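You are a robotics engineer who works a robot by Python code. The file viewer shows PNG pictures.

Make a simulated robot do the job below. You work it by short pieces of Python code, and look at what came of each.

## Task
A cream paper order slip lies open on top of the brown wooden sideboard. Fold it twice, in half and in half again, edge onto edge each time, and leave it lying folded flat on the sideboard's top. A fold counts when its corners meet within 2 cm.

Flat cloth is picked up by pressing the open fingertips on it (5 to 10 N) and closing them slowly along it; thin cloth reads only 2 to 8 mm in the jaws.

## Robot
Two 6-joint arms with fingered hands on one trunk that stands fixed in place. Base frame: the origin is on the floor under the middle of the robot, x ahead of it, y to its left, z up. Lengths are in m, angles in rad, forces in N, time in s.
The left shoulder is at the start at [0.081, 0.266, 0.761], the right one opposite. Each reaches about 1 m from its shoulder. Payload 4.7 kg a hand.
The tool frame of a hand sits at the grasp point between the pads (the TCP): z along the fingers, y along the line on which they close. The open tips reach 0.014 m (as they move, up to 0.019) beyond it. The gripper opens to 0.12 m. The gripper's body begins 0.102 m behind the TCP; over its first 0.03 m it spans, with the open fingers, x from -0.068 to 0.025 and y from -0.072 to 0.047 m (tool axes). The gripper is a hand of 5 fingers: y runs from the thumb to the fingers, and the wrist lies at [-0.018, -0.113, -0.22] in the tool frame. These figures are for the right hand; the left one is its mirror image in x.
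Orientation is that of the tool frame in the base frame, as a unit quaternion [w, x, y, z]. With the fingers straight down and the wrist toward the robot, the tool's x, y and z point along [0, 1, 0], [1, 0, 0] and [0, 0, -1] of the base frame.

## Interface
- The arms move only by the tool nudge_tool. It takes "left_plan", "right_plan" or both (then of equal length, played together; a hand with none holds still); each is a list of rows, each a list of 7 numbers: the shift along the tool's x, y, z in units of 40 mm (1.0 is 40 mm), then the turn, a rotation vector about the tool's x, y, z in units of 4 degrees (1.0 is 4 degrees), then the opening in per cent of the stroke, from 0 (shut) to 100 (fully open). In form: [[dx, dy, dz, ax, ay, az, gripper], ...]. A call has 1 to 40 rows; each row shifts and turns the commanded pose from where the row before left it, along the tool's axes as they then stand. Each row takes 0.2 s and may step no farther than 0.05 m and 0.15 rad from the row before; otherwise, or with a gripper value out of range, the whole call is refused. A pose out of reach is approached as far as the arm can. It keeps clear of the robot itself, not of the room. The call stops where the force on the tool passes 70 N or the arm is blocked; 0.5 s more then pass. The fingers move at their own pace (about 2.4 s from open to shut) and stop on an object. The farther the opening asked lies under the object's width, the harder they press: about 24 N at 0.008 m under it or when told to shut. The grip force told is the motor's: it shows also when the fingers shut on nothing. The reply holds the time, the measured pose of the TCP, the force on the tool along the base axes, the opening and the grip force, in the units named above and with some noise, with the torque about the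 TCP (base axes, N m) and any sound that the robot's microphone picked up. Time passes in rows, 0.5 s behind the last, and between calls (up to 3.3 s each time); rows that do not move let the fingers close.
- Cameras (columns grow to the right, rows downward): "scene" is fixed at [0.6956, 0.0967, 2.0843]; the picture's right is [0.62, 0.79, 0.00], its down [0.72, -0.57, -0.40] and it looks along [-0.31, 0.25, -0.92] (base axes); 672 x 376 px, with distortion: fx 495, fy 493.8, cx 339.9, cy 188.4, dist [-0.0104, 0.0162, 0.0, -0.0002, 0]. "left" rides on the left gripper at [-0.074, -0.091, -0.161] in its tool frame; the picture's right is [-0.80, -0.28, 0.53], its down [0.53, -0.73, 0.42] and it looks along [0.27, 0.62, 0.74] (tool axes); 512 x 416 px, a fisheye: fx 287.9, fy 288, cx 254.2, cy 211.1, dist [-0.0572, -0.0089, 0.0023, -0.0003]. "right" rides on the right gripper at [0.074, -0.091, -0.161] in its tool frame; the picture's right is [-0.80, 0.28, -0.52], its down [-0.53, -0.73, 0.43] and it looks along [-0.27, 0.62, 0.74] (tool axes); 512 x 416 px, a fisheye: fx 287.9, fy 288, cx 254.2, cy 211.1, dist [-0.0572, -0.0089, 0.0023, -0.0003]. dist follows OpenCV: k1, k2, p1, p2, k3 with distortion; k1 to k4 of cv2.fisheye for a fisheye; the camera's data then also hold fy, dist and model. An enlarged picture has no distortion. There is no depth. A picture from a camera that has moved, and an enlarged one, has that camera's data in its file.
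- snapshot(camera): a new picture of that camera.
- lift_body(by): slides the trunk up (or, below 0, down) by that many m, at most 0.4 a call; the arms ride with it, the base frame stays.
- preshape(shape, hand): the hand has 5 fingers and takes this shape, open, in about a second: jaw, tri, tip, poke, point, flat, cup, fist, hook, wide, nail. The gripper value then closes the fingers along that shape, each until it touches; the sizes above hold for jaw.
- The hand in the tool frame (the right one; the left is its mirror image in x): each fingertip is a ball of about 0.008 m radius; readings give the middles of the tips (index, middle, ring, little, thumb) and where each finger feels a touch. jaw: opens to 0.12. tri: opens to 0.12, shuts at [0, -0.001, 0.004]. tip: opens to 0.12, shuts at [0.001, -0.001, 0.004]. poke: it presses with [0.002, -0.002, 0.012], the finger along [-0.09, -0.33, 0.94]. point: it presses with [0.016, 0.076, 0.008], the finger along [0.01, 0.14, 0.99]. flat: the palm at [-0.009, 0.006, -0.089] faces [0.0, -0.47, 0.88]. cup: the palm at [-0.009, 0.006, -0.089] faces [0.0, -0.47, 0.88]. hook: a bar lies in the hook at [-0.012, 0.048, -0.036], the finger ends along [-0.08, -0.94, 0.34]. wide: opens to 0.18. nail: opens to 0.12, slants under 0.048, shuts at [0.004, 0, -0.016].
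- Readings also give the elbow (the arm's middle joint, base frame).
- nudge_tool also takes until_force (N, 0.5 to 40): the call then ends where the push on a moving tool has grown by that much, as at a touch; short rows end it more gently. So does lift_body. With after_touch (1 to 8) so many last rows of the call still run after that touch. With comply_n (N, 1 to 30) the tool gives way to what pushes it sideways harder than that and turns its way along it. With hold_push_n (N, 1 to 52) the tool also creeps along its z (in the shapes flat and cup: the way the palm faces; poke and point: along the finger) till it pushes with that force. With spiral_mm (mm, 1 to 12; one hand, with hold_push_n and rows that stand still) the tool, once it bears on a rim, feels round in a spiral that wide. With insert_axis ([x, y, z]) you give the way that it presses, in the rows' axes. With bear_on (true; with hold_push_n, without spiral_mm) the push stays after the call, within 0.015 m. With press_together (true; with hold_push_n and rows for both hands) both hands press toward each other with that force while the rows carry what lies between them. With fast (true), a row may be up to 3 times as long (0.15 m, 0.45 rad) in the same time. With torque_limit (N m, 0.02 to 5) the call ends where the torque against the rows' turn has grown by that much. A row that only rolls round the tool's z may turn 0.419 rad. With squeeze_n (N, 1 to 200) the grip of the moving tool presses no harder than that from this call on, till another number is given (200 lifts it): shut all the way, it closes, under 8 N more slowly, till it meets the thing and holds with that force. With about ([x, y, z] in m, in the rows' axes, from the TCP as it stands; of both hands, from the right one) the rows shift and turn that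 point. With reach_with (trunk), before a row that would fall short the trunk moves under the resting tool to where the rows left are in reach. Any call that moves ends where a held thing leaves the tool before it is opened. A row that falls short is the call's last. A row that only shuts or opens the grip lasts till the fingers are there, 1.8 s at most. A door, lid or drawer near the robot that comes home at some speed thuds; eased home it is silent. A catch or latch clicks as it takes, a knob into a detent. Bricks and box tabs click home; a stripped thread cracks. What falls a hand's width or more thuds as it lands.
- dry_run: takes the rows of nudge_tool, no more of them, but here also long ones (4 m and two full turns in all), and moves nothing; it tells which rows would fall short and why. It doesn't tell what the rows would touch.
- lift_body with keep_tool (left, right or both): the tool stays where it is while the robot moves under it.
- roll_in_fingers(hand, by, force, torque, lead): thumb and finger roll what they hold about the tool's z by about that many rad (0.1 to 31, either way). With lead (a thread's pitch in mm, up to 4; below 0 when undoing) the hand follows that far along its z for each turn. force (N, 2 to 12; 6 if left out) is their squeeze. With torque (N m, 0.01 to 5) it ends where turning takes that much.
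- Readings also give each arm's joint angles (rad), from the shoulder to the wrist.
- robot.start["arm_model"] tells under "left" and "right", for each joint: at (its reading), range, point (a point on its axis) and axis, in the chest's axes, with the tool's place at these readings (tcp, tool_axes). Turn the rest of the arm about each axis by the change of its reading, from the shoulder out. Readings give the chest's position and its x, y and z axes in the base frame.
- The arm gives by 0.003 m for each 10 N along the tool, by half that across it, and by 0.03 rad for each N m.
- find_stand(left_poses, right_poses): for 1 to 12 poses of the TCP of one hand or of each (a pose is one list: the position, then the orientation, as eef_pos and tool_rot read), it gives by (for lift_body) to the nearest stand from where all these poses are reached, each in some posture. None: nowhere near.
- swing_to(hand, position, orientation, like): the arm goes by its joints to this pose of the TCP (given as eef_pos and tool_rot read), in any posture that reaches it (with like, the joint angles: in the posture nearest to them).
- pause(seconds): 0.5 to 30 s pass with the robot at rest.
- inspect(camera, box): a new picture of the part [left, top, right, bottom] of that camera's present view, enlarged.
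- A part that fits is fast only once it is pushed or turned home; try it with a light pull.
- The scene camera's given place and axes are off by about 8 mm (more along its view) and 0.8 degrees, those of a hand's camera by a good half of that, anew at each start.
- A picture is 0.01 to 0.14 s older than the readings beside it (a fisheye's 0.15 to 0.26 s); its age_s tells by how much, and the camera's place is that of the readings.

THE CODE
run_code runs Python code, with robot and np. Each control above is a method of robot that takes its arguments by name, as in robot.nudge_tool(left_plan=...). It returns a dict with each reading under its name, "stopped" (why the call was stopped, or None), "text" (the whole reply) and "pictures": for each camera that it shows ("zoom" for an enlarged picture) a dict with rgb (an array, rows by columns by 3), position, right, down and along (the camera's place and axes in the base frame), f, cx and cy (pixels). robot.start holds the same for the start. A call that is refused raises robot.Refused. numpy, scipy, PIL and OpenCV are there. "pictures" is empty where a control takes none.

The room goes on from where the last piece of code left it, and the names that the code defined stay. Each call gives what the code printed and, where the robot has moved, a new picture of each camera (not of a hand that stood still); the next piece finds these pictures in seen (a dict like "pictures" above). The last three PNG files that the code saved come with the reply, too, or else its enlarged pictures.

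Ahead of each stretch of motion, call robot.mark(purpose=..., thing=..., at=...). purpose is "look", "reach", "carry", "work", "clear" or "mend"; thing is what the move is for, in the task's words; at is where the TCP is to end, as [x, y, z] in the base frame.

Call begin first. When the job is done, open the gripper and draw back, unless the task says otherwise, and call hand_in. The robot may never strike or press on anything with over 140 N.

Request:
begin()

```text
The code runs in /workdir/runs/start0.
t: 0.0
left_eef_pos: [0.4065, 0.4232, 0.9367]
left_tool_rot: [0.001, 0.707, 0.708, -0.001]
left_ft_force: [0.3, -0.1, 0.6]
left_ft_torque: [0.01, 0.0, -0.01]
left_finger_gap: 0.1195
left_grasp_force: 0.0
left_shape: jaw
left_fingertips: [[-0.0072, 0.068, 0.0042], [0.0137, 0.0678, 0.0051], [0.0333, 0.0692, 0.0004], [0.0512, 0.0668, -0.0225], [0.0004, -0.0692, 0.0032]]
left_joint angles: [0.538, 2.426, 0.0, 1.96, 2.288, -1.171, 0.447]
left_elbow: [-0.0075, 0.5509, 1.0684]
right_eef_pos: [0.701, 0.028, 1.0545]
right_tool_rot: [0.0, 0.707, 0.707, 0.0]
right_ft_force: [0.8, 1.0, -0.7]
right_ft_torque: [0.0, -0.03, 0.01]
right_finger_gap: 0.1196
right_grasp_force: 0.1
right_shape: jaw
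right_fingertips: [[0.0061, 0.0677, 0.0048], [-0.0127, 0.0685, 0.0047], [-0.0328, 0.0693, 0.0002], [-0.0499, 0.0677, -0.0216], [0.0004, -0.0688, 0.0025]]
right_joint angles: [2.152, 0.148, 0.0, 0.569, 0.244, -2.004, 0.445]
right_elbow: [0.4245, -0.1163, 1.018]
trunk travel left (down, up): [-0.235, 0.705]
chest position: [0.002, 0.0022, 0.758]
chest axes: [[1.0, -0.0002, -0.0032], [0.0002, 1.0, -0.0022], [0.0032, 0.0022, 1.0]]
at 0 s; pictures: scene, right, left
```

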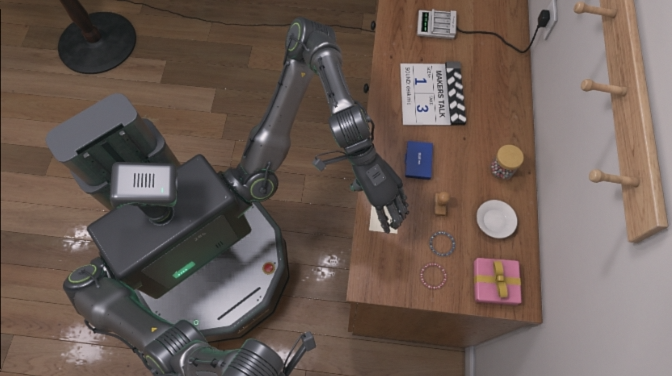

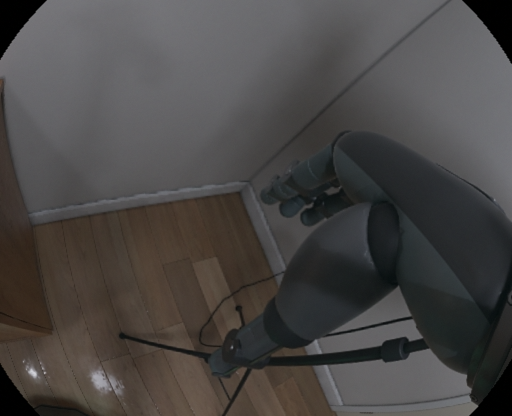

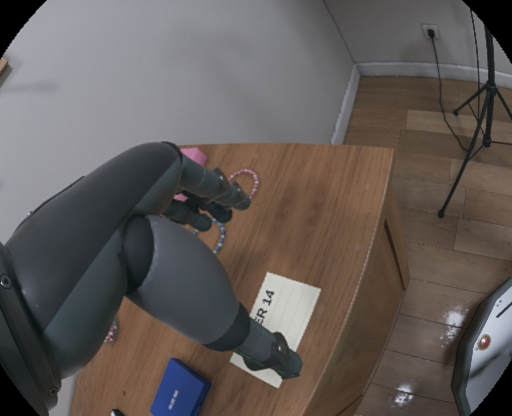

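```python
import numpy as np, cv2
from PIL import Image
print(robot.start.keys())
for k,v in robot.start['pictures'].items():
    print(k,{a:b for a,b in v.items() if a!='rgb'})
print(robot.start['arm_model'])
r=robot.inspect(camera='scene',box=[330,150,490,310])
print(r['text'])
z=r['pictures']['zoom']; print({a:b for a,b in z.items() if a!='rgb'})
Image.fromarray(z['rgb']).save('a.png')
r=robot.inspect(camera='left',box=[200,240,360,400])
z=r['pictures']['zoom']; print({a:b for a,b in z.items() if a!='rgb'})
Image.fromarray(z['rgb']).save('b.png')
r=robot.inspect(camera='scene',box=[200,0,672,376])
z=r['pictures']['zoom']; print({a:b for a,b in z.items() if a!='rgb'})
Image.fromarray(z['rgb']).save('c.png')
```

```text
dict_keys(['stopped', 'text', 't', 'left_eef_pos', 'left_tool_rot', 'left_ft_force', 'left_ft_torque', 'left_finger_gap', 'left_grasp_force', 'left_shape', 'left_fingertips', 'left_joint angles', 'left_elbow', 'right_eef_pos', 'right_tool_rot', 'right_ft_force', 'right_ft_torque', 'right_finger_gap', 'right_grasp_force', 'right_shape', 'right_fingertips', 'right_joint angles', 'right_elbow', 'trunk travel left (down, up)', 'chest position', 'chest axes', 'pictures', 'arm_model'])
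scene {'position': array([0.6956, 0.0967, 2.0843]), 'right': array([0.6179, 0.7862, 0.    ]), 'down': array([ 0.7211, -0.5668, -0.3984]), 'along': array([-0.3132,  0.2462, -0.9172]), 'f': 495.0, 'cx': 339.9, 'cy': 188.4, 'fy': 493.8, 'dist': array([-0.0104,  0.0162,  0.    , -0.0002,  0.    ]), 'model': 'radial', 'age_s': 0.091}
right {'position': array([0.6083, 0.1009, 1.2159]), 'right': array([ 0.2778, -0.8036,  0.5264]), 'down': array([-0.7335, -0.5312, -0.4239]), 'along': array([ 0.6203, -0.2684, -0.737 ]), 'f': 287.9, 'cx': 254.2, 'cy': 211.1, 'fy': 288.0, 'dist': array([-0.0572, -0.0089,  0.0023, -0.0003]), 'model': 'fisheye', 'age_s': 0.219}
left {'position': array([0.3145, 0.35  , 1.0985]), 'right': array([-0.2793, -0.8067, -0.5209]), 'down': array([-0.7339,  0.5291, -0.4261]), 'along': array([ 0.6193,  0.2633, -0.7398]), 'f': 287.9, 'cx': 254.2, 'cy': 211.1, 'fy': 288.0, 'dist': array([-0.0572, -0.0089,  0.0023, -0.0003]), 'model': 'fisheye', 'age_s': 0.229}
{'left': {'at': [0.53756, 2.42583, 0.0, 1.95966, 2.28778, -1.17181, 0.44715], 'range': [[-1.15192, 2.96706], [-0.40143, 2.56563], [0.0, 0.0], [0.03491, 2.51327], [-2.86234, 2.86234], [-2.00713, 2.00713], [-3.00197, 3.00197]], 'point': [[0.0676, 0.1896, 0.001], [0.079, 0.2643, 0.0042], [0.0442, 0.3509, 0.0918], [-0.0094, 0.5482, 0.3122], [0.0866, 0.5252, 0.3591], [0.2853, 0.437, 0.4025], [0.3187, 0.4371, 0.3588]], 'axis': [[0.0009, -0.9547, -0.2976], [0.8574, -0.1524, 0.4916], [0.0, 0.0, 0.0], [0.4369, 0.7203, -0.5387], [-0.8965, 0.3976, -0.1955], [-0.3424, -0.9018, -0.2638], [-0.6073, -0.0018, 0.7944]], 'slides': [False, False, False, False, False, False, False], 'tcp': [0.4003, 0.4196, 0.1829], 'tool_axes': [[-0.0012, 1.0, 0.0013], [1.0, 0.0012, 0.0069], [0.0069, 0.0013, -1.0]]}, 'right': {'at': [2.15182, 0.14748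, 0.0, 0.56845, 0.24522, -2.00277, 0.44558], 'range': [[-1.15192, 2.96706], [-0.40143, 2.56563], [0.0, 0.0], [0.03491, 2.51327], [-2.86234, 2.86234], [-2.00713, 2.00713], [-3.00197, 3.00197]], 'point': [[0.0676, -0.1929, 0.0001], [0.0862, -0.2583, 0.0331], [0.1918, -0.2193, 0.0941], [0.4204, -0.1204, 0.2624], [0.4914, -0.0813, 0.3356], [0.5797, 0.0049, 0.5199], [0.613, 0.005, 0.4761]], 'axis': [[-0.0009, -0.956, 0.2935], [0.5513, -0.2453, -0.7974], [0.0, 0.0, 0.0], [0.1258, -0.9204, 0.3701], [0.3982, 0.3886, 0.8309], [0.3426, -0.9033, 0.2582], [0.606, 0.0024, -0.7955]], 'slides': [False, False, False, False, False, False, False], 'tcp': [0.6943, 0.0234, 0.3002], 'tool_axes': [[0.0003, 1.0, 0.0033], [1.0, -0.0003, 0.0052], [0.0052, 0.0033, -1.0]]}}
2.35 times; it has an f, cx and cy of its own
{'position': array([0.6956, 0.0967, 2.0843]), 'right': array([0.6179, 0.7862, 0.    ]), 'down': array([ 0.7211, -0.5668, -0.3984]), 'along': array([-0.3132,  0.2462, -0.9172]), 'f': 1164.2, 'cx': 170.7, 'cy': 90.5, 'age_s': 0.091}
{'position': array([0.3145, 0.35  , 1.0985]), 'right': array([-0.2793, -0.8067, -0.5209]), 'down': array([-0.7339,  0.5291, -0.4261]), 'along': array([ 0.6193,  0.2633, -0.7398]), 'f': 669.8, 'cx': 171.8, 'cy': -67.9, 'age_s': 0.229}
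{'position': array([0.6956, 0.0967, 2.0843]), 'right': array([0.6179, 0.7862, 0.    ]), 'down': array([ 0.7211, -0.5668, -0.3984]), 'along': array([-0.3132,  0.2462, -0.9172]), 'f': 495.2, 'cx': 331.9, 'cy': 189.1, 'age_s': 0.091}
at 0 s; pictures: a.png, b.png, c.png
```

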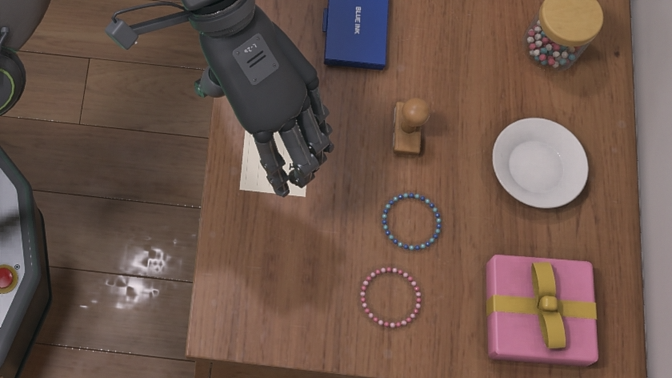

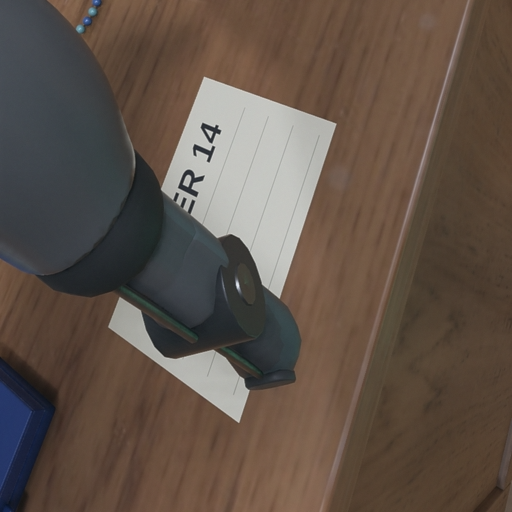

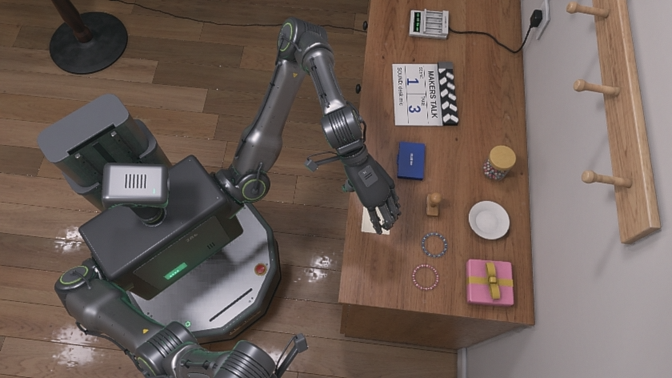

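```python
from scipy.spatial.transform import Rotation as R
def ray(c,u,v):
    f=c['f']; fy=c.get('fy',f)
    if c.get('model')=='fisheye':
        K=np.array([[f,0,c['cx']],[0,fy,c['cy']],[0,0,1.]])
        x,y=cv2.fisheye.undistortPoints(np.array([[[u,v]]],float),K,np.array(c['dist'],float))[0,0]
    elif c.get('model')=='radial':
        K=np.array([[f,0,c['cx']],[0,fy,c['cy']],[0,0,1.]])
        x,y=cv2.undistortPoints(np.array([[[u,v]]],float),K,np.array(c['dist'],float))[0,0]
    else:
        x,y=(u-c['cx'])/f,(v-c['cy'])/fy
    d=x*np.array(c['right'])+y*np.array(c['down'])+np.array(c['along'])
    return np.array(c['position']),d/np.linalg.norm(d)
def onz(c,u,v,z):
    p,d=ray(c,u,v); return p+d*(z-p[2])/d[2]
def tri(obs):
    A=np.zeros((3,3));b=np.zeros(3);rs=[]
    for c,u,v in obs:
        p,d=ray(c,u,v);M=np.eye(3)-np.outer(d,d);A+=M;b+=M@p;rs.append((p,M))
    X=np.linalg.solve(A,b);return X,[np.linalg.norm(M@(X-p)) for p,M in rs]
def proj(c,X):
    d=np.array(X)-c['position']; x,y,z=d@c['right'],d@c['down'],d@c['along']
    f=c['f']; fy=c.get('fy',f)
    K=np.array([[f,0,c['cx']],[0,fy,c['cy']],[0,0,1.]])
    if c.get('model')=='fisheye':
        return cv2.fisheye.projectPoints(np.array([[[x,y,z]]]),np.zeros(3),np.zeros(3),K,np.array(c['dist'],float))[0][0,0]
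    if c.get('model')=='radial':
        return cv2.projectPoints(np.array([[[x,y,z]]]),np.zeros(3),np.zeros(3),K,np.array(c['dist'],float))[0][0,0]
    return np.array([f*x/z+c['cx'],fy*y/z+c['cy']])
def zoom(cam,box,name=None):
    z=robot.inspect(camera=cam,box=[int(b) for b in box])['pictures']['zoom']
    if name: Image.fromarray(z['rgb']).save(name)
    return z
np.set_printoptions(precision=4,suppress=True)
zs=zoom('scene',[330,150,490,310]); zl=zoom('left',[200,240,360,400])
print(tri([(zs,240,190),(zl,336,124)]))
print(tri([(zs,305,196),(zl,204,77)]))
S=robot.start['pictures']['scene'];L=robot.start['pictures']['left']
print('table corner',tri([(S,347,300),(L,394,149)]))
z1=zoom('scene',[330,190,430,246+60],'a.png')
z2=zoom('left',[130,120,420,416],'b.png')
```

```text
(array([0.4105, 0.416 , 0.8218]), [np.float64(0.005148836210791001), np.float64(0.005148836210791031)])
(array([0.462 , 0.4692, 0.8162]), [np.float64(0.007075970463055358), np.float64(0.0070759704630553606)])
table corner (array([0.5158, 0.2572, 0.813 ]), [np.float64(0.003109180232813), np.float64(0.0031091802328130163)])
at 0 s; pictures: a.png, b.png
```

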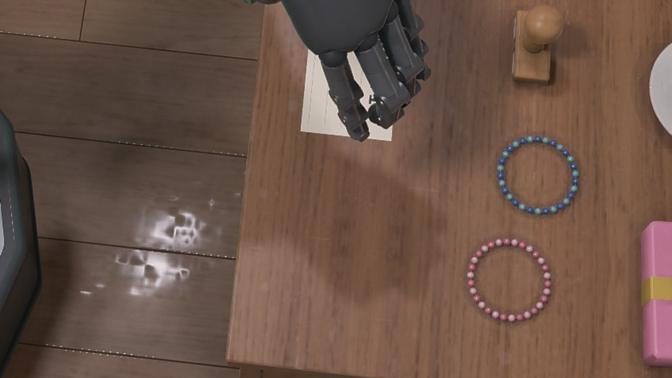

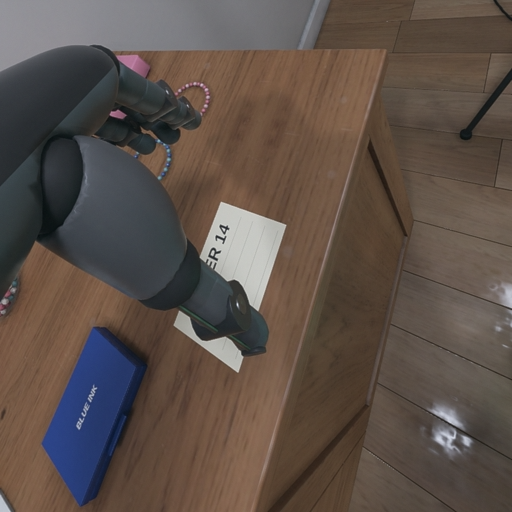

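```python
for z in (0.81,0.817,0.825):
    P=[onz(zl,u,v,z) for u,v in [(204,77),(336,124),(239,422),(108,327)]]
    print(z,np.array(P),[np.linalg.norm(P[i]-P[(i+1)%4]) for i in range(4)])
    print([onz(zs,u,v,z) for u,v in [(305,196),(240,190)]])
z=0.817
print('edge',[onz(S,u,v,z) for u,v in [(347,300),(364,130),(376,10),(540,322)]])
print('edge L',[onz(z2,u,v,z) for u,v in [(386,50),(258,505)]])
for n,(u,v) in dict(ink1=(405,176),ink2=(432,178),ink3=(407,143),stamp=(441,211),blue=(442,243),pink=(433,276),plate=(497,219),gift=(476,300),clap=(403,124)).items(): print(n,onz(S,u,v,z))
def topview(c,z,cx,cy,half=0.2,px=800):
    pass
```

```text
0.81 [[0.465  0.4641 0.81  ]
 [0.4138 0.4133 0.81  ]
 [0.3287 0.4988 0.81  ]
 [0.3798 0.5498 0.81  ]] [np.float64(0.07214796677151042), np.float64(0.12060883628130642), np.float64(0.07220214846771603), np.float64(0.1208414618705771)]
[array([0.4596, 0.4784, 0.81  ]), array([0.4079, 0.4243, 0.81  ])]
0.817 [[0.4614 0.4613 0.817 ]
 [0.4114 0.4118 0.817 ]
 [0.3284 0.4952 0.817 ]
 [0.3783 0.545  0.817 ]] [np.float64(0.07039740951882215), np.float64(0.11768245203877908), np.float64(0.07045027658115095), np.float64(0.1179094333329895)]
[array([0.4609, 0.4763, 0.817 ]), array([0.4094, 0.4225, 0.817 ])]
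0.825 [[0.4572 0.4582 0.825 ]
 [0.4086 0.41   0.825 ]
 [0.328  0.4911 0.825 ]
 [0.3764 0.5394 0.825 ]] [np.float64(0.06839677265860696), np.float64(0.11433801290446213), np.float64(0.06844813728221948), np.float64(0.11455854357574642)]
[array([0.4623, 0.4739, 0.825 ]), array([0.4113, 0.4205, 0.825 ])]
edge [array([0.5179, 0.2594, 0.817 ]), array([0.159 , 0.6087, 0.817 ]), array([-0.1714,  0.9305,  0.817 ]), array([0.8594, 0.6048, 0.817 ])]
edge L [array([0.5112, 0.2566, 0.817 ]), array([0.2592, 0.508 , 0.817 ])]
ink1 [0.3463 0.605  0.817 ]
ink2 [0.3981 0.6607 0.817 ]
ink3 [0.27   0.6795 0.817 ]
stamp [0.4871 0.6127 0.817 ]
blue [0.556  0.5525 0.817 ]
pink [0.6072 0.4733 0.817 ]
plate [0.5985 0.7167 0.817 ]
gift [0.7208 0.5174 0.817 ]
clap [0.2145 0.7125 0.817 ]
at 0 s; pictures: none, as the robot has not moved
```

```python
import time
from scipy.optimize import least_squares
AM=robot.start['arm_model']
U=np.array([1,-1,0])/2**.5; V=np.array([1,1,0])/2**.5; Z=np.array([0,0,1.])
TB=np.array([U,V,Z]).T   # table frame -> base
def B(u,v,z): return TB@np.array([u,v,z])
def T(p): return TB.T@np.array(p)
def q2R(q): return R.from_quat([q[1],q[2],q[3],q[0]]).as_matrix()
def R2q(M):
    x,y,z,w=R.from_matrix(M).as_quat(); return [float(w),float(x),float(y),float(z)]
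def fk(h,q,chest):
    m=AM[h]; Rr=np.eye(3); t=np.zeros(3); pts=[]
    for i in range(7):
        p=np.array(m['point'][i]); pts.append(Rr@p+t+chest)
        a=np.array(m['axis'][i])
        if np.linalg.norm(a)<.5: continue
        Ri=R.from_rotvec(a/np.linalg.norm(a)*(q[i]-m['at'][i])).as_matrix()
        t=Rr@(p-Ri@p)+t; Rr=Rr@Ri
    return Rr@np.array(m['tcp'])+t+chest, Rr@np.array(m['tool_axes']).T, np.array(pts)
idx=[0,1,3,4,5,6]
def ik(h,p,M,chest,q0):
    rg=np.array(AM[h]['range'])[idx]
    def f(x):
        q=np.zeros(7);q[idx]=x
        a,b,_=fk(h,q,chest)
        return np.r_[a-p,0.2*R.from_matrix(b@M.T).as_rotvec()]
    s=least_squares(f,np.clip(np.array(q0)[idx],rg[:,0]+1e-4,rg[:,1]-1e-4),bounds=(rg[:,0],rg[:,1]))
    q=np.zeros(7);q[idx]=s.x
    return q,np.linalg.norm(s.fun),np.min(np.minimum(s.x-rg[:,0],rg[:,1]-s.x))
def ori(yaw,pitch=0,roll=0):
    # yaw: heading of tool y, degrees to the right of +V; pitch>0: fingers (z) swing toward the heading; roll about tool y
    a=np.radians(yaw); y=np.sin(a)*U+np.cos(a)*V; z=-Z; x=np.cross(y,z)
    M=np.array([x,y,z]).T
    return M@R.from_rotvec([-np.radians(pitch),0,0]).as_matrix()@R.from_rotvec([0,np.radians(roll),0]).as_matrix()
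print(ori(0,30).T@TB)
H=0.817
c0=np.array(robot.start['chest position'])
for lift in (0,0.1,0.2,0.3,0.4,0.5):
    ch=c0+[0,0,lift]; print('lift',lift)
    for yaw in (45,70,90):
        M=ori(yaw,0); p=B(-0.105,0.58,H+0.008)-M@np.array([0.01,0.127,-0.023])
        q,e,m=ik('left',p,M,ch,AM['left']['at']); print('  L',yaw,q,round(e,3),round(m,2),T(fk('left',q,ch)[2][3]))
    for pit,v,z in ((45,0.525,0.0),(0,0.57,0.02),(-30,0.58,0.012)):
        M=ori(0,pit); p=B(-0.05,v,H+z)
        q,e,m=ik('right',p,M,ch,[1.0,0.1,0,1.0,0,-1,0]); print('  R',pit,q,round(e,3),round(m,2),T(fk('right',q,ch)[2][3]))
```

```text
[[-1.     0.     0.   ]
 [-0.     0.866  0.5  ]
 [ 0.     0.5   -0.866]]
lift 0
  L 45 [ 1.3035  1.93    0.      2.5133  2.2952 -2.0071  1.1745] 0.093 0.0 [-0.4125  0.5182  0.9378]
  L 70 [ 1.0062  1.9206  0.      2.2505  2.2297 -1.9762  0.4908] 0.143 0.03 [-0.4049  0.5283  0.933 ]
  L 90 [ 0.5812  1.9229  0.      1.7055  2.3574 -1.9723 -0.383 ] 0.142 0.03 [-0.4005  0.5364  0.9243]
  R 45 [ 1.8711 -0.4014  0.      1.3918  0.6366 -1.8696  0.501 ] 0.194 0.0 [0.2473 0.3081 0.8276]
  R 0 [ 2.5733 -0.4014  0.      0.0349  0.9353 -1.571   0.3051] 0.076 0.0 [0.0949 0.2291 0.9964]
  R -30 [ 2.4829 -0.4014  0.      0.0548  1.006  -1.7252  0.3591] 0.069 0.0 [0.1175 0.2453 0.9815]
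lift 0.1
  L 45 [ 0.7373  1.9528  0.      2.5133  2.0671 -1.763   1.0301] 0.132 0.0 [-0.4054  0.5248  1.0369]
  L 70 [ 0.6122  1.9241  0.      2.5133  2.0013 -1.7025  0.5802] 0.163 0.0 [-0.4008  0.5355  1.0255]
  L 90 [ 0.1089  1.9226  0.      1.7772  2.3555 -1.6813 -0.6236] 0.163 0.33 [-0.3999  0.5431  1.0106]
  R 45 [ 1.5863 -0.4014  0.      1.4307  0.7567 -1.8071  0.2783] 0.254 0.0 [0.2849 0.3057 0.8357]
  R 0 [ 2.3891 -0.4014  0.      0.0349  0.9846 -1.5626  0.1951] 0.144 0.0 [0.1405 0.2604 1.0635]
  R -30 [ 2.3204 -0.4014  0.      0.0349  1.0195 -1.7032  0.2801] 0.126 0.0 [0.1568 0.2703 1.0489]
lift 0.2
  L 45 [ 0.0681  1.9605  0.      2.5133  1.6999 -1.3653  0.9309] 0.148 0.0 [-0.3967  0.5385  1.1244]
  L 70 [ 0.0046  1.9283  0.      2.5133  1.6512 -1.3262  0.4891] 0.162 0.0 [-0.3999  0.5433  1.1097]
  L 90 [-0.4349  1.9229  0.      1.681   2.5826 -1.3521 -1.1438] 0.152 0.28 [-0.4054  0.5447  1.0944]
  R 45 [ 1.1601 -0.4014  0.      1.4393  0.9207 -1.651  -0.1653] 0.298 0.0 [0.3048 0.2645 0.7949]
  R 0 [ 2.1518 -0.4014  0.      0.0349  1.0109 -1.5142  0.0404] 0.202 0.0 [0.1944 0.2902 1.1081]
  R -30 [ 2.103  -0.4014  0.      0.0349  1.0031 -1.6556  0.1794] 0.182 0.0 [0.2046 0.2947 1.0951]
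lift 0.3
  L 45 [-0.6226  1.9598  0.      2.5133  1.0041 -0.8105  1.1246] 0.127 0.0 [-0.3988  0.5466  1.2013]
  L 70 [-0.6236  1.9293  0.      2.5133  0.9913 -0.8158  0.6878] 0.134 0.0 [-0.407   0.5442  1.1915]
  L 90 [-0.8345  1.8955  0.      1.7215  2.8623 -0.9785 -1.6459] 0.114 0.0 [-0.421   0.5373  1.1772]
  R 45 [ 0.7008 -0.4014  0.      1.1939  1.2637 -1.4154 -1.0013] 0.312 0.0 [0.2747 0.1779 0.7646]
  R 0 [ 1.8584 -0.4014  0.      0.0349  1.0317 -1.4182 -0.1779] 0.244 0.0 [0.2494 0.3084 1.1237]
  R -30 [ 1.8445 -0.4014  0.      0.0349  0.9722 -1.5679  0.0422] 0.225 0.0 [0.2516 0.3087 1.1193]
lift 0.4
  L 45 [-1.1519  1.6259  0.      2.5133 -0.2959 -0.6236  1.6976] 0.037 0.0 [-0.5039  0.4581  1.2264]
  L 70 [-1.1519  1.762   0.      2.3714 -0.4121 -0.3862  1.5708] 0.06 0.0 [-0.469   0.4969  1.2518]
  L 90 [-0.9932  1.8073  0.      1.9328  2.8623 -0.4745 -1.8307] 0.054 0.0 [-0.4511  0.5156  1.2556]
  R 45 [ 0.7784 -0.4014  0.      0.0349  2.0433 -1.4327 -2.4605] 0.28 0.0 [0.2834 0.195  0.8838]
  R 0 [ 1.5339 -0.4014  0.      0.0349  1.0705 -1.2743 -0.4703] 0.265 0.0 [0.2898 0.303  1.1182]
  R -30 [ 1.5696 -0.4014  0.      0.0349  0.9386 -1.4367 -0.1297] 0.25 0.0 [0.2865 0.3049 1.1301]
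lift 0.5
  L 45 [-0.9469  1.0945  0.      2.4261  0.2259 -0.6665  0.8097] 0.0 0.09 [-0.5567  0.3134  1.1661]
  L 70 [-1.0063  1.4095  0.      2.1743  0.8933 -0.1718  0.0661] 0.0 0.15 [-0.5375  0.4067  1.2593]
  L 90 [-0.879   1.4582  0.      1.9637  2.1646 -0.4124 -1.388 ] 0.0 0.27 [-0.5212  0.4381  1.2549]
  R 45 [ 0.5582 -0.4014  0.      0.0349  2.0707 -1.3917 -2.7074] 0.236 0.0 [0.2551 0.1447 0.9329]
  R 0 [ 1.2173 -0.4014  0.      0.0349  1.153  -1.0972 -0.836 ] 0.265 0.0 [0.3048 0.2725 1.1132]
  R -30 [ 1.3087 -0.4014  0.      0.0349  0.9152 -1.2661 -0.33  ] 0.26 0.0 [0.3031 0.2837 1.1431]
at 0 s; pictures: none, as the robot has not moved
```

```python
def rodr(a,th):
    K=np.array([[0,-a[2],a[1]],[a[2],0,-a[0]],[-a[1],a[0],0]])
    return np.eye(3)+np.sin(th)[:,None,None]*K+(1-np.cos(th))[:,None,None]*(K@K)
def fkN(h,Q):
    m=AM[h];N=len(Q);Rr=np.tile(np.eye(3),(N,1,1));t=np.zeros((N,3));P=[];A=[]
    for k,i in enumerate(idx):
        p=np.array(m['point'][i]);a=np.array(m['axis'][i]);a=a/np.linalg.norm(a)
        P.append(Rr@p+t);A.append(Rr@a)
        Ri=rodr(a,Q[:,k]-m['at'][i]); t=np.einsum('nij,nj->ni',Rr,p-Ri@p)+t; Rr=Rr@Ri
    return Rr@np.array(m['tcp'])+t,Rr@np.array(m['tool_axes']).T,np.stack(P,1),np.stack(A,1)
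def ikN(h,Pt,Mt,Q,it=60):
    rg=np.array(AM[h]['range'])[idx];Q=Q.copy()
    for _ in range(it):
        p,M,P,A=fkN(h,Q)
        e=np.c_[Pt-p,0.25*R.from_matrix(Mt@M.transpose(0,2,1)).as_rotvec()]
        J=np.concatenate([np.cross(A,p[:,None]-P),0.25*A],2).transpose(0,2,1)
        g=np.einsum('nij,ni->nj',J,e)
        lock=((Q<=rg[:,0]+1e-9)&(g<0))|((Q>=rg[:,1]-1e-9)&(g>0))
        J=J*(~lock)[:,None,:]
        lam=1e-5+0.3*(e**2).sum(1)
        dq=np.linalg.solve(J.transpose(0,2,1)@J+lam[:,None,None]*np.eye(6),np.einsum('nij,ni->nj',J,e)[...,None])[...,0]
        Q=np.clip(Q+np.clip(dq,-.4,.4),rg[:,0],rg[:,1])
    p,M,P,A=fkN(h,Q)
    e=np.c_[Pt-p,0.25*R.from_matrix(Mt@M.transpose(0,2,1)).as_rotvec()]
    return Q,np.linalg.norm(e,axis=1),np.minimum(Q-rg[:,0],rg[:,1]-Q).min(1)
rng=np.random.default_rng(0)
def reach(h,poses,lift,ns=8):
    rg=np.array(AM[h]['range'])[idx]
    Pt=np.repeat(np.array([p for p,M in poses])-c0-[0,0,lift],ns,0);Mt=np.repeat(np.array([M for p,M in poses]),ns,0)
    Q=rng.uniform(rg[:,0],rg[:,1],(len(Pt),6))
    Q,e,m=ikN(h,Pt,Mt,Q)
    sc=np.where(e<1e-3,m,-e).reshape(-1,ns);b=sc.argmax(1)
    return sc.max(1),Q.reshape(-1,ns,6)[np.arange(len(b)),b]
yaws=list(range(-135,136,22));pits=[45,20,0,-20,-40]
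t0=time.time()
for (u,v) in ((-0.05,0.57),(0.12,0.56)):
  for lift in (0,0.15,0.3,0.45):
    print('R at',u,v,'lift',lift,'yaws',yaws)
    sc,_=reach('right',[(B(u,v,H+.015),ori(y,p)) for p in pits for y in yaws],lift)
    for p,row in zip(pits,sc.reshape(len(pits),-1)): print('%4d'%p,' '.join('%5.2f'%x for x in row))
print(time.time()-t0)
```

```text
R at -0.05 0.57 lift 0 yaws [-135, -113, -91, -69, -47, -25, -3, 19, 41, 63, 85, 107, 129]
  45 -0.12 -0.06 -0.04 -0.08 -0.12 -0.16 -0.19 -0.21 -0.22 -0.23 -0.25 -0.28 -0.33
  20 -0.10 -0.05 -0.02 -0.05 -0.08 -0.11 -0.13 -0.14 -0.15 -0.17 -0.18 -0.21 -0.25
   0 -0.09 -0.06 -0.03 -0.03 -0.05 -0.07 -0.08 -0.10 -0.11 -0.12 -0.46 -0.15 -0.18
 -20 -0.08 -0.07 -0.07 -0.06 -0.06 -0.06 -0.06 -0.07 -0.07 -0.08 -0.09 -0.09 -0.10
 -40 -0.10 -0.10 -0.11 -0.11 -0.11 -0.10 -0.09 -0.08 -0.06 -0.05 -0.05 -0.05 -0.06
R at -0.05 0.57 lift 0.15 yaws [-135, -113, -91, -69, -47, -25, -3, 19, 41, 63, 85, 107, 129]
  45 -0.16 -0.11 -0.11 -0.14 -0.19 -0.24 -0.28 -0.33 -0.32 -0.34 -0.34 -0.36 -0.38
  20 -0.14 -0.11 -0.11 -0.13 -0.16 -0.20 -0.23 -0.25 -0.26 -0.27 -0.28 -0.29 -0.30
   0 -0.15 -0.13 -0.12 -0.13 -0.15 -0.17 -0.19 -0.20 -0.21 -0.22 -0.23 -0.23 -0.24
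 -20 -0.16 -0.16 -0.16 -0.15 -0.16 -0.16 -0.16 -0.17 -0.18 -0.18 -0.18 -0.19 -0.19
 -40 -0.19 -0.20 -0.20 -0.19 -0.18 -0.17 -0.16 -0.15 -0.15 -0.15 -0.15 -0.15 -0.16
R at -0.05 0.57 lift 0.3 yaws [-135, -113, -91, -69, -47, -25, -3, 19, 41, 63, 85, 107, 129]
  45 -0.20 -0.16 -0.15 -0.16 -0.21 -0.26 -0.32 -0.38 -0.42 -0.43 -0.43 -0.43 -0.42
  20 -0.20 -0.17 -0.17 -0.18 -0.21 -0.25 -0.29 -0.32 -0.35 -0.36 -0.36 -0.36 -0.35
   0 -0.21 -0.20 -0.19 -0.20 -0.22 -0.24 -0.26 -0.28 -0.30 -0.31 -0.31 -0.31 -0.30
 -20 -0.24 -0.23 -0.23 -0.23 -0.23 -0.24 -0.24 -0.25 -0.26 -0.26 -0.26 -0.27 -0.26
 -40 -0.28 -0.28 -0.27 -0.27 -0.26 -0.25 -0.24 -0.23 -0.22 -0.22 -0.22 -0.23 -0.24
R at -0.05 0.57 lift 0.45 yaws [-135, -113, -91, -69, -47, -25, -3, 19, 41, 63, 85, 107, 129]
  45 -0.23 -0.18 -0.16 -0.16 -0.19 -0.23 -0.28 -0.33 -0.38 -0.43 -0.49 -0.48 -0.45
  20 -0.23 -0.20 -0.19 -0.19 -0.22 -0.25 -0.30 -0.35 -0.38 -0.41 -0.41 -0.41 -0.39
   0 -0.25 -0.23 -0.22 -0.23 -0.24 -0.26 -0.29 -0.31 -0.34 -0.35 -0.36 -0.36 -0.35
 -20 -0.28 -0.27 -0.27 -0.27 -0.27 -0.27 -0.28 -0.29 -0.29 -0.30 -0.31 -0.31 -0.31
 -40 -0.32 -0.32 -0.32 -0.31 -0.30 -0.29 -0.28 -0.27 -0.26 -0.26 -0.26 -0.26 -0.27
R at 0.12 0.56 lift 0 yaws [-135, -113, -91, -69, -47, -25, -3, 19, 41, 63, 85, 107, 129]
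  45 -0.10 -0.03  0.13  0.08 -0.01 -0.06 -0.11 -0.15 -0.18 -0.18 -0.18 -0.20 -0.25
  20 -0.10 -0.03  0.14  0.11  0.03 -0.03 -0.06 -0.09 -0.12 -0.11 -0.11 -0.13 -0.18
   0 -0.07 -0.02  0.06  0.09  0.05 -0.00 -0.03 -0.06 -0.07 -0.06 -0.05 -0.08 -0.12
 -20 -0.03 -0.01 -0.00  0.03  0.01 -0.01 -0.01 -0.02 -0.03 -0.02 -0.02 -0.04 -0.06
 -40 -0.02 -0.01 -0.02 -0.03 -0.03 -0.03 -0.03 -0.02 -0.01 -0.01 -0.02 -0.04 -0.05
R at 0.12 0.56 lift 0.15 yaws [-135, -113, -91, -69, -47, -25, -3, 19, 41, 63, 85, 107, 129]
  45 -0.11 -0.03  0.04 -0.02 -0.06 -0.12 -0.17 -0.22 -0.26 -0.27 -0.27 -0.27 -0.29
  20 -0.07 -0.01  0.01 -0.02 -0.06 -0.10 -0.14 -0.17 -0.20 -0.20 -0.19 -0.19 -0.21
   0 -0.04 -0.01 -0.02 -0.04 -0.06 -0.08 -0.11 -0.13 -0.14 -0.14 -0.14 -0.13 -0.14
 -20 -0.05 -0.05 -0.05 -0.05 -0.06 -0.07 -0.08 -0.08 -0.09 -0.09 -0.09 -0.09 -0.09
 -40 -0.10 -0.10 -0.09 -0.08 -0.07 -0.06 -0.05 -0.04 -0.04 -0.04 -0.06 -0.07 -0.08
R at 0.12 0.56 lift 0.3 yaws [-135, -113, -91, -69, -47, -25, -3, 19, 41, 63, 85, 107, 129]
  45 -0.11 -0.04 -0.00 -0.04 -0.09 -0.14 -0.20 -0.26 -0.31 -0.34 -0.34 -0.32 -0.32
  20 -0.07 -0.03 -0.03 -0.06 -0.10 -0.14 -0.18 -0.23 -0.26 -0.26 -0.26 -0.25 -0.24
   0 -0.08 -0.06 -0.06 -0.08 -0.11 -0.14 -0.16 -0.19 -0.20 -0.20 -0.20 -0.20 -0.18
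 -20 -0.11 -0.11 -0.11 -0.11 -0.11 -0.12 -0.13 -0.14 -0.14 -0.15 -0.15 -0.15 -0.15
 -40 -0.16 -0.16 -0.16 -0.15 -0.14 -0.12 -0.11 -0.10 -0.09 -0.09 -0.10 -0.12 -0.13
R at 0.12 0.56 lift 0.45 yaws [-135, -113, -91, -69, -47, -25, -3, 19, 41, 63, 85, 107, 129]
  45 -0.13 -0.08 -0.02 -0.03 -0.07 -0.12 -0.18 -0.24 -0.29 -0.34 -0.37 -0.36 -0.34
  20 -0.11 -0.06 -0.04 -0.07 -0.10 -0.14 -0.19 -0.24 -0.28 -0.29 -0.30 -0.29 -0.27
   0 -0.11 -0.09 -0.08 -0.09 -0.12 -0.15 -0.18 -0.20 -0.22 -0.23 -0.24 -0.23 -0.22
 -20 -0.15 -0.14 -0.14 -0.13 -0.14 -0.14 -0.15 -0.16 -0.17 -0.18 -0.18 -0.18 -0.18
 -40 -0.20 -0.20 -0.19 -0.18 -0.17 -0.16 -0.14 -0.13 -0.12 -0.12 -0.13 -0.14 -0.15
5.60706639289856
at 0 s; pictures: none, as the robot has not moved
```

```python
yaws=list(range(-90,181,22));pits=[60,45,20,0,-20,-40]
for (u,v) in ((-0.05,0.57),(0.12,0.56)):
  for lift in (0,0.15,0.3,0.45,0.6):
    print('L at',u,v,'lift',lift,'yaws',yaws)
    sc,_=reach('left',[(B(u,v,H+.015),ori(y,p)) for p in pits for y in yaws],lift)
    for p,row in zip(pits,sc.reshape(len(pits),-1)): print('%4d'%p,' '.join('%5.2f'%x for x in row))
```

```text
L at -0.05 0.57 lift 0 yaws [-90, -68, -46, -24, -2, 20, 42, 64, 86, 108, 130, 152, 174]
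  60 -0.05  0.20 -0.02 -0.08 -0.14 -0.15 -0.16 -0.16 -0.16 -0.11 -0.06  0.34 -0.06
  45  0.00  0.13 -0.10 -0.06 -0.09 -0.10 -0.12 -0.15 -0.17 -0.11 -0.05  0.30  0.02
  20 -0.08 -0.06 -0.09 -0.05 -0.02 -0.03 -0.06 -0.10 -0.10 -0.09 -0.03  0.31 -0.02
   0 -0.07 -0.06 -0.05 -0.02  0.08  0.16 -0.03 -0.04 -0.04 -0.04 -0.00  0.22  0.04
 -20 -0.01 -0.01  0.01  0.08  0.15 -0.02  0.27  0.28  0.25  0.20  0.13  0.07  0.01
 -40  0.24  0.21  0.31  0.28  0.16  0.06 -0.00 -0.02 -0.03 -0.03 -0.03 -0.02 -0.01
L at -0.05 0.57 lift 0.15 yaws [-90, -68, -46, -24, -2, 20, 42, 64, 86, 108, 130, 152, 174]
  60  0.05  0.22 -0.01 -0.07 -0.13 -0.13 -0.08 -0.07 -0.08 -0.06  0.55  0.28 -0.01
  45 -0.03  0.12 -0.03 -0.09 -0.15 -0.16 -0.12 -0.11 -0.12 -0.09 -0.03  0.31 -0.01
  20 -0.10 -0.06 -0.06 -0.08 -0.09 -0.09 -0.10 -0.12 -0.12 -0.09 -0.05  0.35 -0.01
   0 -0.10 -0.05 -0.04 -0.05 -0.03 -0.03 -0.05 -0.07 -0.07 -0.06 -0.03  0.40  0.10
 -20  0.00  0.05  0.14 -0.01  0.12 -0.01 -0.01 -0.01 -0.01  0.28  0.31  0.21  0.12
 -40 -0.02 -0.03 -0.03 -0.01  0.37  0.19  0.06 -0.00 -0.01 -0.02 -0.02 -0.01  0.01
L at -0.05 0.57 lift 0.3 yaws [-90, -68, -46, -24, -2, 20, 42, 64, 86, 108, 130, 152, 174]
  60 -0.03  0.25  0.04 -0.01 -0.04 -0.04 -0.01  0.16  0.31  0.60 -0.01  0.12 -0.05
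  45 -0.06  0.08  0.05 -0.04 -0.08 -0.09 -0.04 -0.01 -0.02  0.39  0.68  0.21 -0.04
  20 -0.11 -0.06 -0.03 -0.07 -0.11 -0.10 -0.07 -0.07 -0.07 -0.04  0.41  0.38 -0.03
   0 -0.08 -0.07 -0.06 -0.07 -0.05 -0.05 -0.04 -0.04 -0.04 -0.02  0.37  0.42  0.05
 -20 -0.02 -0.02 -0.02  0.02  0.03  0.04  0.07  0.11  0.16  0.20  0.19  0.20  0.05
 -40 -0.01 -0.01  0.17  0.24  0.20  0.03 -0.01 -0.02 -0.03 -0.03 -0.03 -0.02 -0.02
L at -0.05 0.57 lift 0.45 yaws [-90, -68, -46, -24, -2, 20, 42, 64, 86, 108, 130, 152, 174]
  60 -0.07  0.10  0.10  0.08  0.25  0.25  0.34  0.46  0.59  0.74  0.30 -0.02 -0.09
  45 -0.08  0.04  0.11  0.08  0.07  0.07  0.17  0.34  0.53  0.74  0.48  0.03 -0.07
  20 -0.10 -0.04  0.05 -0.01 -0.03 -0.03 -0.00  0.15  0.33  0.51  0.66  0.25 -0.03
   0 -0.12 -0.09 -0.06 -0.04 -0.03 -0.02  0.00  0.11 -0.04  0.34  0.44  0.30 -0.01
 -20 -0.05 -0.05 -0.03 -0.02  0.00  0.10  0.13  0.17  0.21  0.24  0.25  0.11 -0.01
 -40 -0.04  0.18  0.24  0.19  0.10  0.00 -0.01 -0.02 -0.03 -0.04 -0.04 -0.03 -0.03
L at -0.05 0.57 lift 0.6 yaws [-90, -68, -46, -24, -2, 20, 42, 64, 86, 108, 130, 152, 174]
  60 -0.10 -0.01  0.21  0.20  0.31  0.51  0.55  0.63  0.77  0.42  0.00 -0.06 -0.13
  45 -0.09  0.02  0.19  0.18  0.31  0.52  0.51  0.57  0.70  0.69  0.26 -0.02 -0.10
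  20 -0.08 -0.01  0.31 -0.16  0.29  0.29  0.36  0.49  0.65  0.81  0.54  0.16 -0.04
   0 -0.08 -0.04  0.03  0.26  0.25  0.26  0.31  0.39  0.50  0.60  0.53  0.24 -0.01
 -20 -0.04 -0.02 -0.00  0.12  0.26  0.37  0.39  0.42  0.46  0.40  0.28  0.15  0.01
 -40  0.28  0.29  0.28  0.24  0.20  0.14  0.09  0.05  0.02  0.00 -0.00  0.01  0.04
L at 0.12 0.56 lift 0 yaws [-90, -68, -46, -24, -2, 20, 42, 64, 86, 108, 130, 152, 174]
  60  0.03  0.26  0.07 -0.01 -0.04 -0.10 -0.10 -0.06 -0.06 -0.01  0.62  0.55  0.20
  45 -0.04 -0.01  0.21  0.13 -0.02 -0.09 -0.06 -0.03 -0.04 -0.01  0.65  0.23  0.06
  20 -0.11 -0.08 -0.06 -0.06 -0.12 -0.07 -0.02  0.14  0.28  0.47  0.43  0.13 -0.03
   0 -0.17 -0.15 -0.13 -0.14 -0.11 -0.08 -0.05 -0.02 -0.02  0.09  0.01 -0.03 -0.06
 -20 -0.13 -0.12 -0.12 -0.11 -0.10 -0.09 -0.08 -0.08 -0.07 -0.07 -0.07 -0.08 -0.10
 -40 -0.07 -0.07 -0.07 -0.08 -0.10 -0.11 -0.12 -0.13 -0.14 -0.14 -0.14 -0.13 -0.12
L at 0.12 0.56 lift 0.15 yaws [-90, -68, -46, -24, -2, 20, 42, 64, 86, 108, 130, 152, 174]
  60 -0.03  0.13 -0.02 -0.06 -0.06 -0.10 -0.11 -0.04  0.07  0.36  0.63  0.43  0.05
  45 -0.06  0.01 -0.00 -0.03 -0.05 -0.10 -0.10 -0.05 -0.02  0.33  0.33  0.37 -0.00
  20 -0.12 -0.07 -0.03 -0.02 -0.09 -0.09 -0.05 -0.01  0.13  0.31  0.51  0.20 -0.03
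   0 -0.16 -0.12 -0.10 -0.09 -0.10 -0.07 -0.03  0.05  0.20  0.30  0.17 -0.01 -0.05
 -20 -0.12 -0.12 -0.11 -0.10 -0.09 -0.07 -0.06 -0.05 -0.04 -0.04 -0.05 -0.06 -0.07
 -40 -0.06 -0.05 -0.06 -0.06 -0.08 -0.09 -0.10 -0.11 -0.13 -0.12 -0.12 -0.11 -0.10
L at 0.12 0.56 lift 0.3 yaws [-90, -68, -46, -24, -2, 20, 42, 64, 86, 108, 130, 152, 174]
  60 -0.07  0.06 -0.03 -0.07 -0.05 -0.02 -0.02  0.04  0.26  0.52  0.71  0.23 -0.04
  45 -0.09 -0.01 -0.03 -0.06 -0.04 -0.05 -0.06 -0.02  0.16  0.42  0.55  0.24 -0.04
  20 -0.12 -0.05 -0.00  0.02 -0.02 -0.06 -0.06 -0.03  0.09  0.30  0.51  0.18 -0.04
   0 -0.14 -0.10 -0.07 -0.06 -0.06 -0.07 -0.08  0.02  0.14  0.27  0.21 -0.00 -0.05
 -20 -0.13 -0.13 -0.12 -0.12 -0.09 -0.07 -0.05 -0.04 -0.03 -0.03 -0.04 -0.05 -0.07
 -40 -0.06 -0.05 -0.05 -0.06 -0.07 -0.08 -0.09 -0.10 -0.11 -0.11 -0.11 -0.11 -0.10
L at 0.12 0.56 lift 0.45 yaws [-90, -68, -46, -24, -2, 20, 42, 64, 86, 108, 130, 152, 174]
  60 -0.11 -0.02 -0.01 -0.05 -0.03  0.10  0.31  0.41  0.59  0.83  0.46  0.01 -0.08
  45 -0.11 -0.02 -0.02 -0.05 -0.04  0.09  0.15  0.25  0.44  0.67  0.55  0.09 -0.07
  20 -0.11 -0.04  0.04 -0.01  0.01  0.03  0.02  0.11  0.27  0.47  0.50  0.12 -0.05
   0 -0.11 -0.07 -0.03 -0.01 -0.00  0.01  0.09  0.15  0.26  0.38  0.22 -0.00 -0.06
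 -20 -0.12 -0.10 -0.09 -0.08 -0.07 -0.05 -0.03 -0.02 -0.02 -0.02 -0.03 -0.05 -0.07
 -40 -0.05 -0.05 -0.05 -0.05 -0.06 -0.06 -0.07 -0.08 -0.09 -0.10 -0.10 -0.09 -0.09
L at 0.12 0.56 lift 0.6 yaws [-90, -68, -46, -24, -2, 20, 42, 64, 86, 108, 130, 152, 174]
  60 -0.14 -0.05  0.09  0.03  0.06  0.21  0.44  0.66  0.81  0.65  0.20 -0.04 -0.11
  45 -0.08 -0.03  0.05 -0.01  0.01  0.19  0.45  0.68  0.84  0.84  0.39 -0.00 -0.07
  20 -0.09 -0.02  0.09  0.04  0.08  0.26  0.39  0.46  0.60  0.78  0.48  0.13 -0.05
   0 -0.08 -0.03  0.09  0.24  0.29  0.39  0.39  0.44  0.53  0.52  0.32  0.09 -0.03
 -20 -0.06 -0.04 -0.02  0.01  0.10  0.18  0.23  0.24  0.22  0.16  0.07 -0.01 -0.03
 -40 -0.00  0.00  0.00  0.00 -0.00 -0.00 -0.01 -0.01 -0.01 -0.01 -0.01 -0.04 -0.01
at 0 s; pictures: none, as the robot has not moved
```

```python
st=robot.start
def q6(r,h): return np.array(r[h+'_joint angles'])[idx]
def follow(h,q,seq,verbose=True):
    out=[]
    for p,M,lift in seq:
        Q,e,m=ikN(h,(np.array(p)-c0-[0,0,lift])[None],M[None],q[None],it=25); q=Q[0]
        out.append((q,e[0],m[0]))
        if verbose: print(np.round(T(p),3),round(lift,2),np.round(q,2),'err %.3f margin %.2f'%(e[0],m[0]),'elbow',np.round(T(fkN(h,Q)[2][0,2]+c0+[0,0,lift]),2))
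    return out
for h in ('left','right'):
    print(h)
    o=follow(h,q6(st,h),[(st[h+'_eef_pos'],q2R(st[h+'_tool_rot']),l) for l in np.arange(0,0.71,0.05)])
for lift in (0.5,0.6,0.68):
    yaws=list(range(-22,181,22));pits=[75,60,45,20,0,-20,-40]
    print('lift',lift,yaws)
    sc,Q=reach('left',[(B(-0.059,0.617,H+.015),ori(y,p)) for p in pits for y in yaws],lift,ns=12)
    for p,row in zip(pits,sc.reshape(len(pits),-1)): print('%4d'%p,' '.join('%5.2f'%x for x in row))
```

```text
left
[-0.012  0.587  0.937] 0.0 [ 0.52  2.42  1.96  2.29 -1.16  0.44] err 0.000 margin 0.14 elbow [-0.39  0.39  1.07]
[-0.012  0.587  0.937] 0.05 [ 0.6   2.25  2.1   2.1  -1.21  0.62] err 0.000 margin 0.31 elbow [-0.41  0.44  1.07]
[-0.012  0.587  0.937] 0.1 [ 0.9   1.78  2.24  1.83 -1.66  0.89] err 0.006 margin 0.28 elbow [-0.38  0.57  1.  ]
[-0.012  0.587  0.937] 0.15 [ 0.62  1.96  2.33  1.79 -1.33  0.89] err 0.018 margin 0.18 elbow [-0.4   0.53  1.09]
[-0.012  0.587  0.937] 0.2 [ 0.3   2.23  2.41  1.71 -1.03  0.93] err 0.042 margin 0.11 elbow [-0.38  0.47  1.23]
[-0.012  0.587  0.937] 0.25 [ 0.41  1.84  2.5   1.52 -1.29  1.04] err 0.027 margin 0.02 elbow [-0.4   0.56  1.14]
[-0.012  0.587  0.937] 0.3 [ 0.26  1.79  2.51  1.36 -1.2   1.07] err 0.032 margin 0.00 elbow [-0.4   0.56  1.16]
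[-0.012  0.587  0.937] 0.35 [-0.04  1.9   2.51  1.19 -0.96  1.15] err 0.020 margin 0.00 elbow [-0.4   0.55  1.25]
[-0.012  0.587  0.937] 0.4 [-0.43  2.16  2.51  0.67 -0.63  1.62] err 0.014 margin 0.00 elbow [-0.35  0.54  1.38]
[-0.012  0.587  0.937] 0.45 [-0.79  2.43  2.51 -0.06 -0.67  2.37] err 0.005 margin 0.00 elbow [-0.24  0.57  1.45]
[-0.012  0.587  0.937] 0.5 [-1.03  2.57  2.47 -0.37 -0.82  2.69] err 0.010 margin 0.00 elbow [-0.17  0.6   1.48]
[-0.012  0.587  0.937] 0.55 [-1.15  2.57  2.4  -0.54 -0.82  2.8 ] err 0.036 margin 0.00 elbow [-0.17  0.61  1.5 ]
[-0.012  0.587  0.937] 0.6 [-1.15  2.57  2.34 -0.55 -0.72  2.83] err 0.076 margin 0.00 elbow [-0.17  0.61  1.55]
[-0.012  0.587  0.937] 0.65 [-1.15  2.57  2.31 -0.56 -0.64  2.84] err 0.120 margin 0.00 elbow [-0.17  0.61  1.6 ]
[-0.012  0.587  0.937] 0.7 [-1.15  2.57  2.29 -0.56 -0.59  2.85] err 0.167 margin 0.00 elbow [-0.17  0.61  1.65]
right
[0.476 0.515 1.054] 0.0 [ 2.16  0.14  0.53  0.24 -1.98  0.44] err 0.000 margin 0.03 elbow [0.38 0.21 1.02]
[0.476 0.515 1.054] 0.05 [ 2.07  0.11  0.63  0.23 -2.01  0.45] err 0.018 margin 0.00 elbow [0.39 0.23 1.03]
[0.476 0.515 1.054] 0.1 [ 1.97  0.08  0.71  0.21 -2.01  0.46] err 0.037 margin 0.00 elbow [0.4  0.25 1.05]
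[0.476 0.515 1.054] 0.15 [ 1.85  0.04  0.84  0.18 -2.01  0.47] err 0.052 margin 0.00 elbow [0.42 0.26 1.04]
[0.476 0.515 1.054] 0.2 [ 1.69 -0.    1.05  0.12 -2.01  0.46] err 0.060 margin 0.00 elbow [0.43 0.27 1.02]
[0.476 0.515 1.054] 0.25 [ 1.51 -0.06  1.28  0.01 -2.01  0.43] err 0.060 margin 0.00 elbow [0.43 0.27 0.99]
[0.476 0.515 1.054] 0.3 [ 1.35 -0.15  1.46 -0.14 -2.01  0.37] err 0.052 margin 0.00 elbow [0.41 0.26 0.97]
[0.476 0.515 1.054] 0.35 [ 1.23 -0.22  1.55 -0.26 -2.01  0.32] err 0.038 margin 0.00 elbow [0.38 0.26 0.97]
[0.476 0.515 1.054] 0.4 [ 1.14 -0.26  1.6  -0.31 -2.01  0.28] err 0.019 margin 0.00 elbow [0.36 0.25 0.99]
[0.476 0.515 1.054] 0.45 [ 1.06 -0.29  1.62 -0.34 -2.    0.26] err 0.000 margin 0.01 elbow [0.35 0.24 1.01]
[0.476 0.515 1.054] 0.5 [ 0.95 -0.33  1.62 -0.39 -1.9   0.23] err 0.000 margin 0.07 elbow [0.33 0.22 1.03]
[0.476 0.515 1.054] 0.55 [ 0.85 -0.36  1.61 -0.43 -1.79  0.21] err 0.000 margin 0.04 elbow [0.31 0.21 1.05]
[0.476 0.515 1.054] 0.6 [ 0.76 -0.39  1.58 -0.45 -1.68  0.2 ] err 0.000 margin 0.01 elbow [0.29 0.19 1.08]
[0.476 0.515 1.054] 0.65 [ 0.68 -0.4   1.54 -0.46 -1.56  0.2 ] err 0.000 margin 0.00 elbow [0.27 0.17 1.11]
[0.476 0.515 1.054] 0.7 [ 0.62 -0.4   1.47 -0.46 -1.44  0.22] err 0.002 margin 0.00 elbow [0.26 0.16 1.15]
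lift 0.5 [-22, 0, 22, 44, 66, 88, 110, 132, 154, 176]
  75  0.31  0.44  0.59  0.59  0.67  0.67  0.25 -0.03 -0.09 -0.16
  60  0.27  0.44  0.45  0.52  0.59  0.74  0.50  0.03 -0.06 -0.13
  45  0.30  0.26  0.27  0.39  0.54  0.68  0.72  0.24 -0.03 -0.10
  20  0.15  0.08  0.11  0.22  0.38  0.57  0.76  0.51  0.09 -0.05
   0 -0.01  0.11  0.14  0.21  0.32  0.45  0.57  0.53  0.21 -0.02
 -20  0.03  0.19  0.30  0.33  0.37  0.41  0.40  0.28  0.13 -0.00
 -40  0.23  0.16  0.08  0.01 -0.01 -0.01 -0.02 -0.02 -0.02 -0.01
lift 0.6 [-22, 0, 22, 44, 66, 88, 110, 132, 154, 176]
  75  0.35  0.45  0.61  0.72  0.75  0.37 -0.01 -0.06 -0.12 -0.19
  60  0.31  0.43  0.61  0.62  0.71  0.72  0.26 -0.03 -0.09 -0.15
  45  0.32  0.46  0.58  0.58  0.65  0.80  0.55  0.10 -0.05 -0.11
  20  0.41  0.35  0.37  0.46  0.61  0.78  0.84  0.43  0.07 -0.05
   0  0.28  0.33  0.35  0.42  0.52  0.63  0.75  0.49  0.21 -0.01
 -20  0.21  0.35  0.46  0.51  0.55  0.53  0.44  0.32  0.19  0.05
 -40  0.30  0.25  0.20  0.15  0.11  0.08  0.07  0.06  0.08  0.11
lift 0.68 [-22, 0, 22, 44, 66, 88, 110, 132, 154, 176]
  75  0.38  0.46  0.59  0.73  0.42 -0.06 -0.05 -0.10 -0.15 -0.20
  60  0.34  0.44  0.60  0.73  0.84  0.47 -0.02 -0.05 -0.10 -0.13
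  45  0.34  0.45  0.63  0.66  0.75  0.85  0.39 -0.01 -0.05 -0.07
  20  0.47  0.58  0.60  0.68  0.74  0.85  0.78  0.40  0.09 -0.03
   0  0.52  0.54  0.56  0.62  0.72  0.83  0.78  0.51  0.25  0.03
 -20  0.40  0.52  0.62  0.67  0.68  0.63  0.53  0.41  0.29  0.17
 -40  0.41  0.38  0.34  0.31  0.28  0.26  0.25  0.26  0.27  0.30
at 0 s; pictures: none, as the robot has not moved
```

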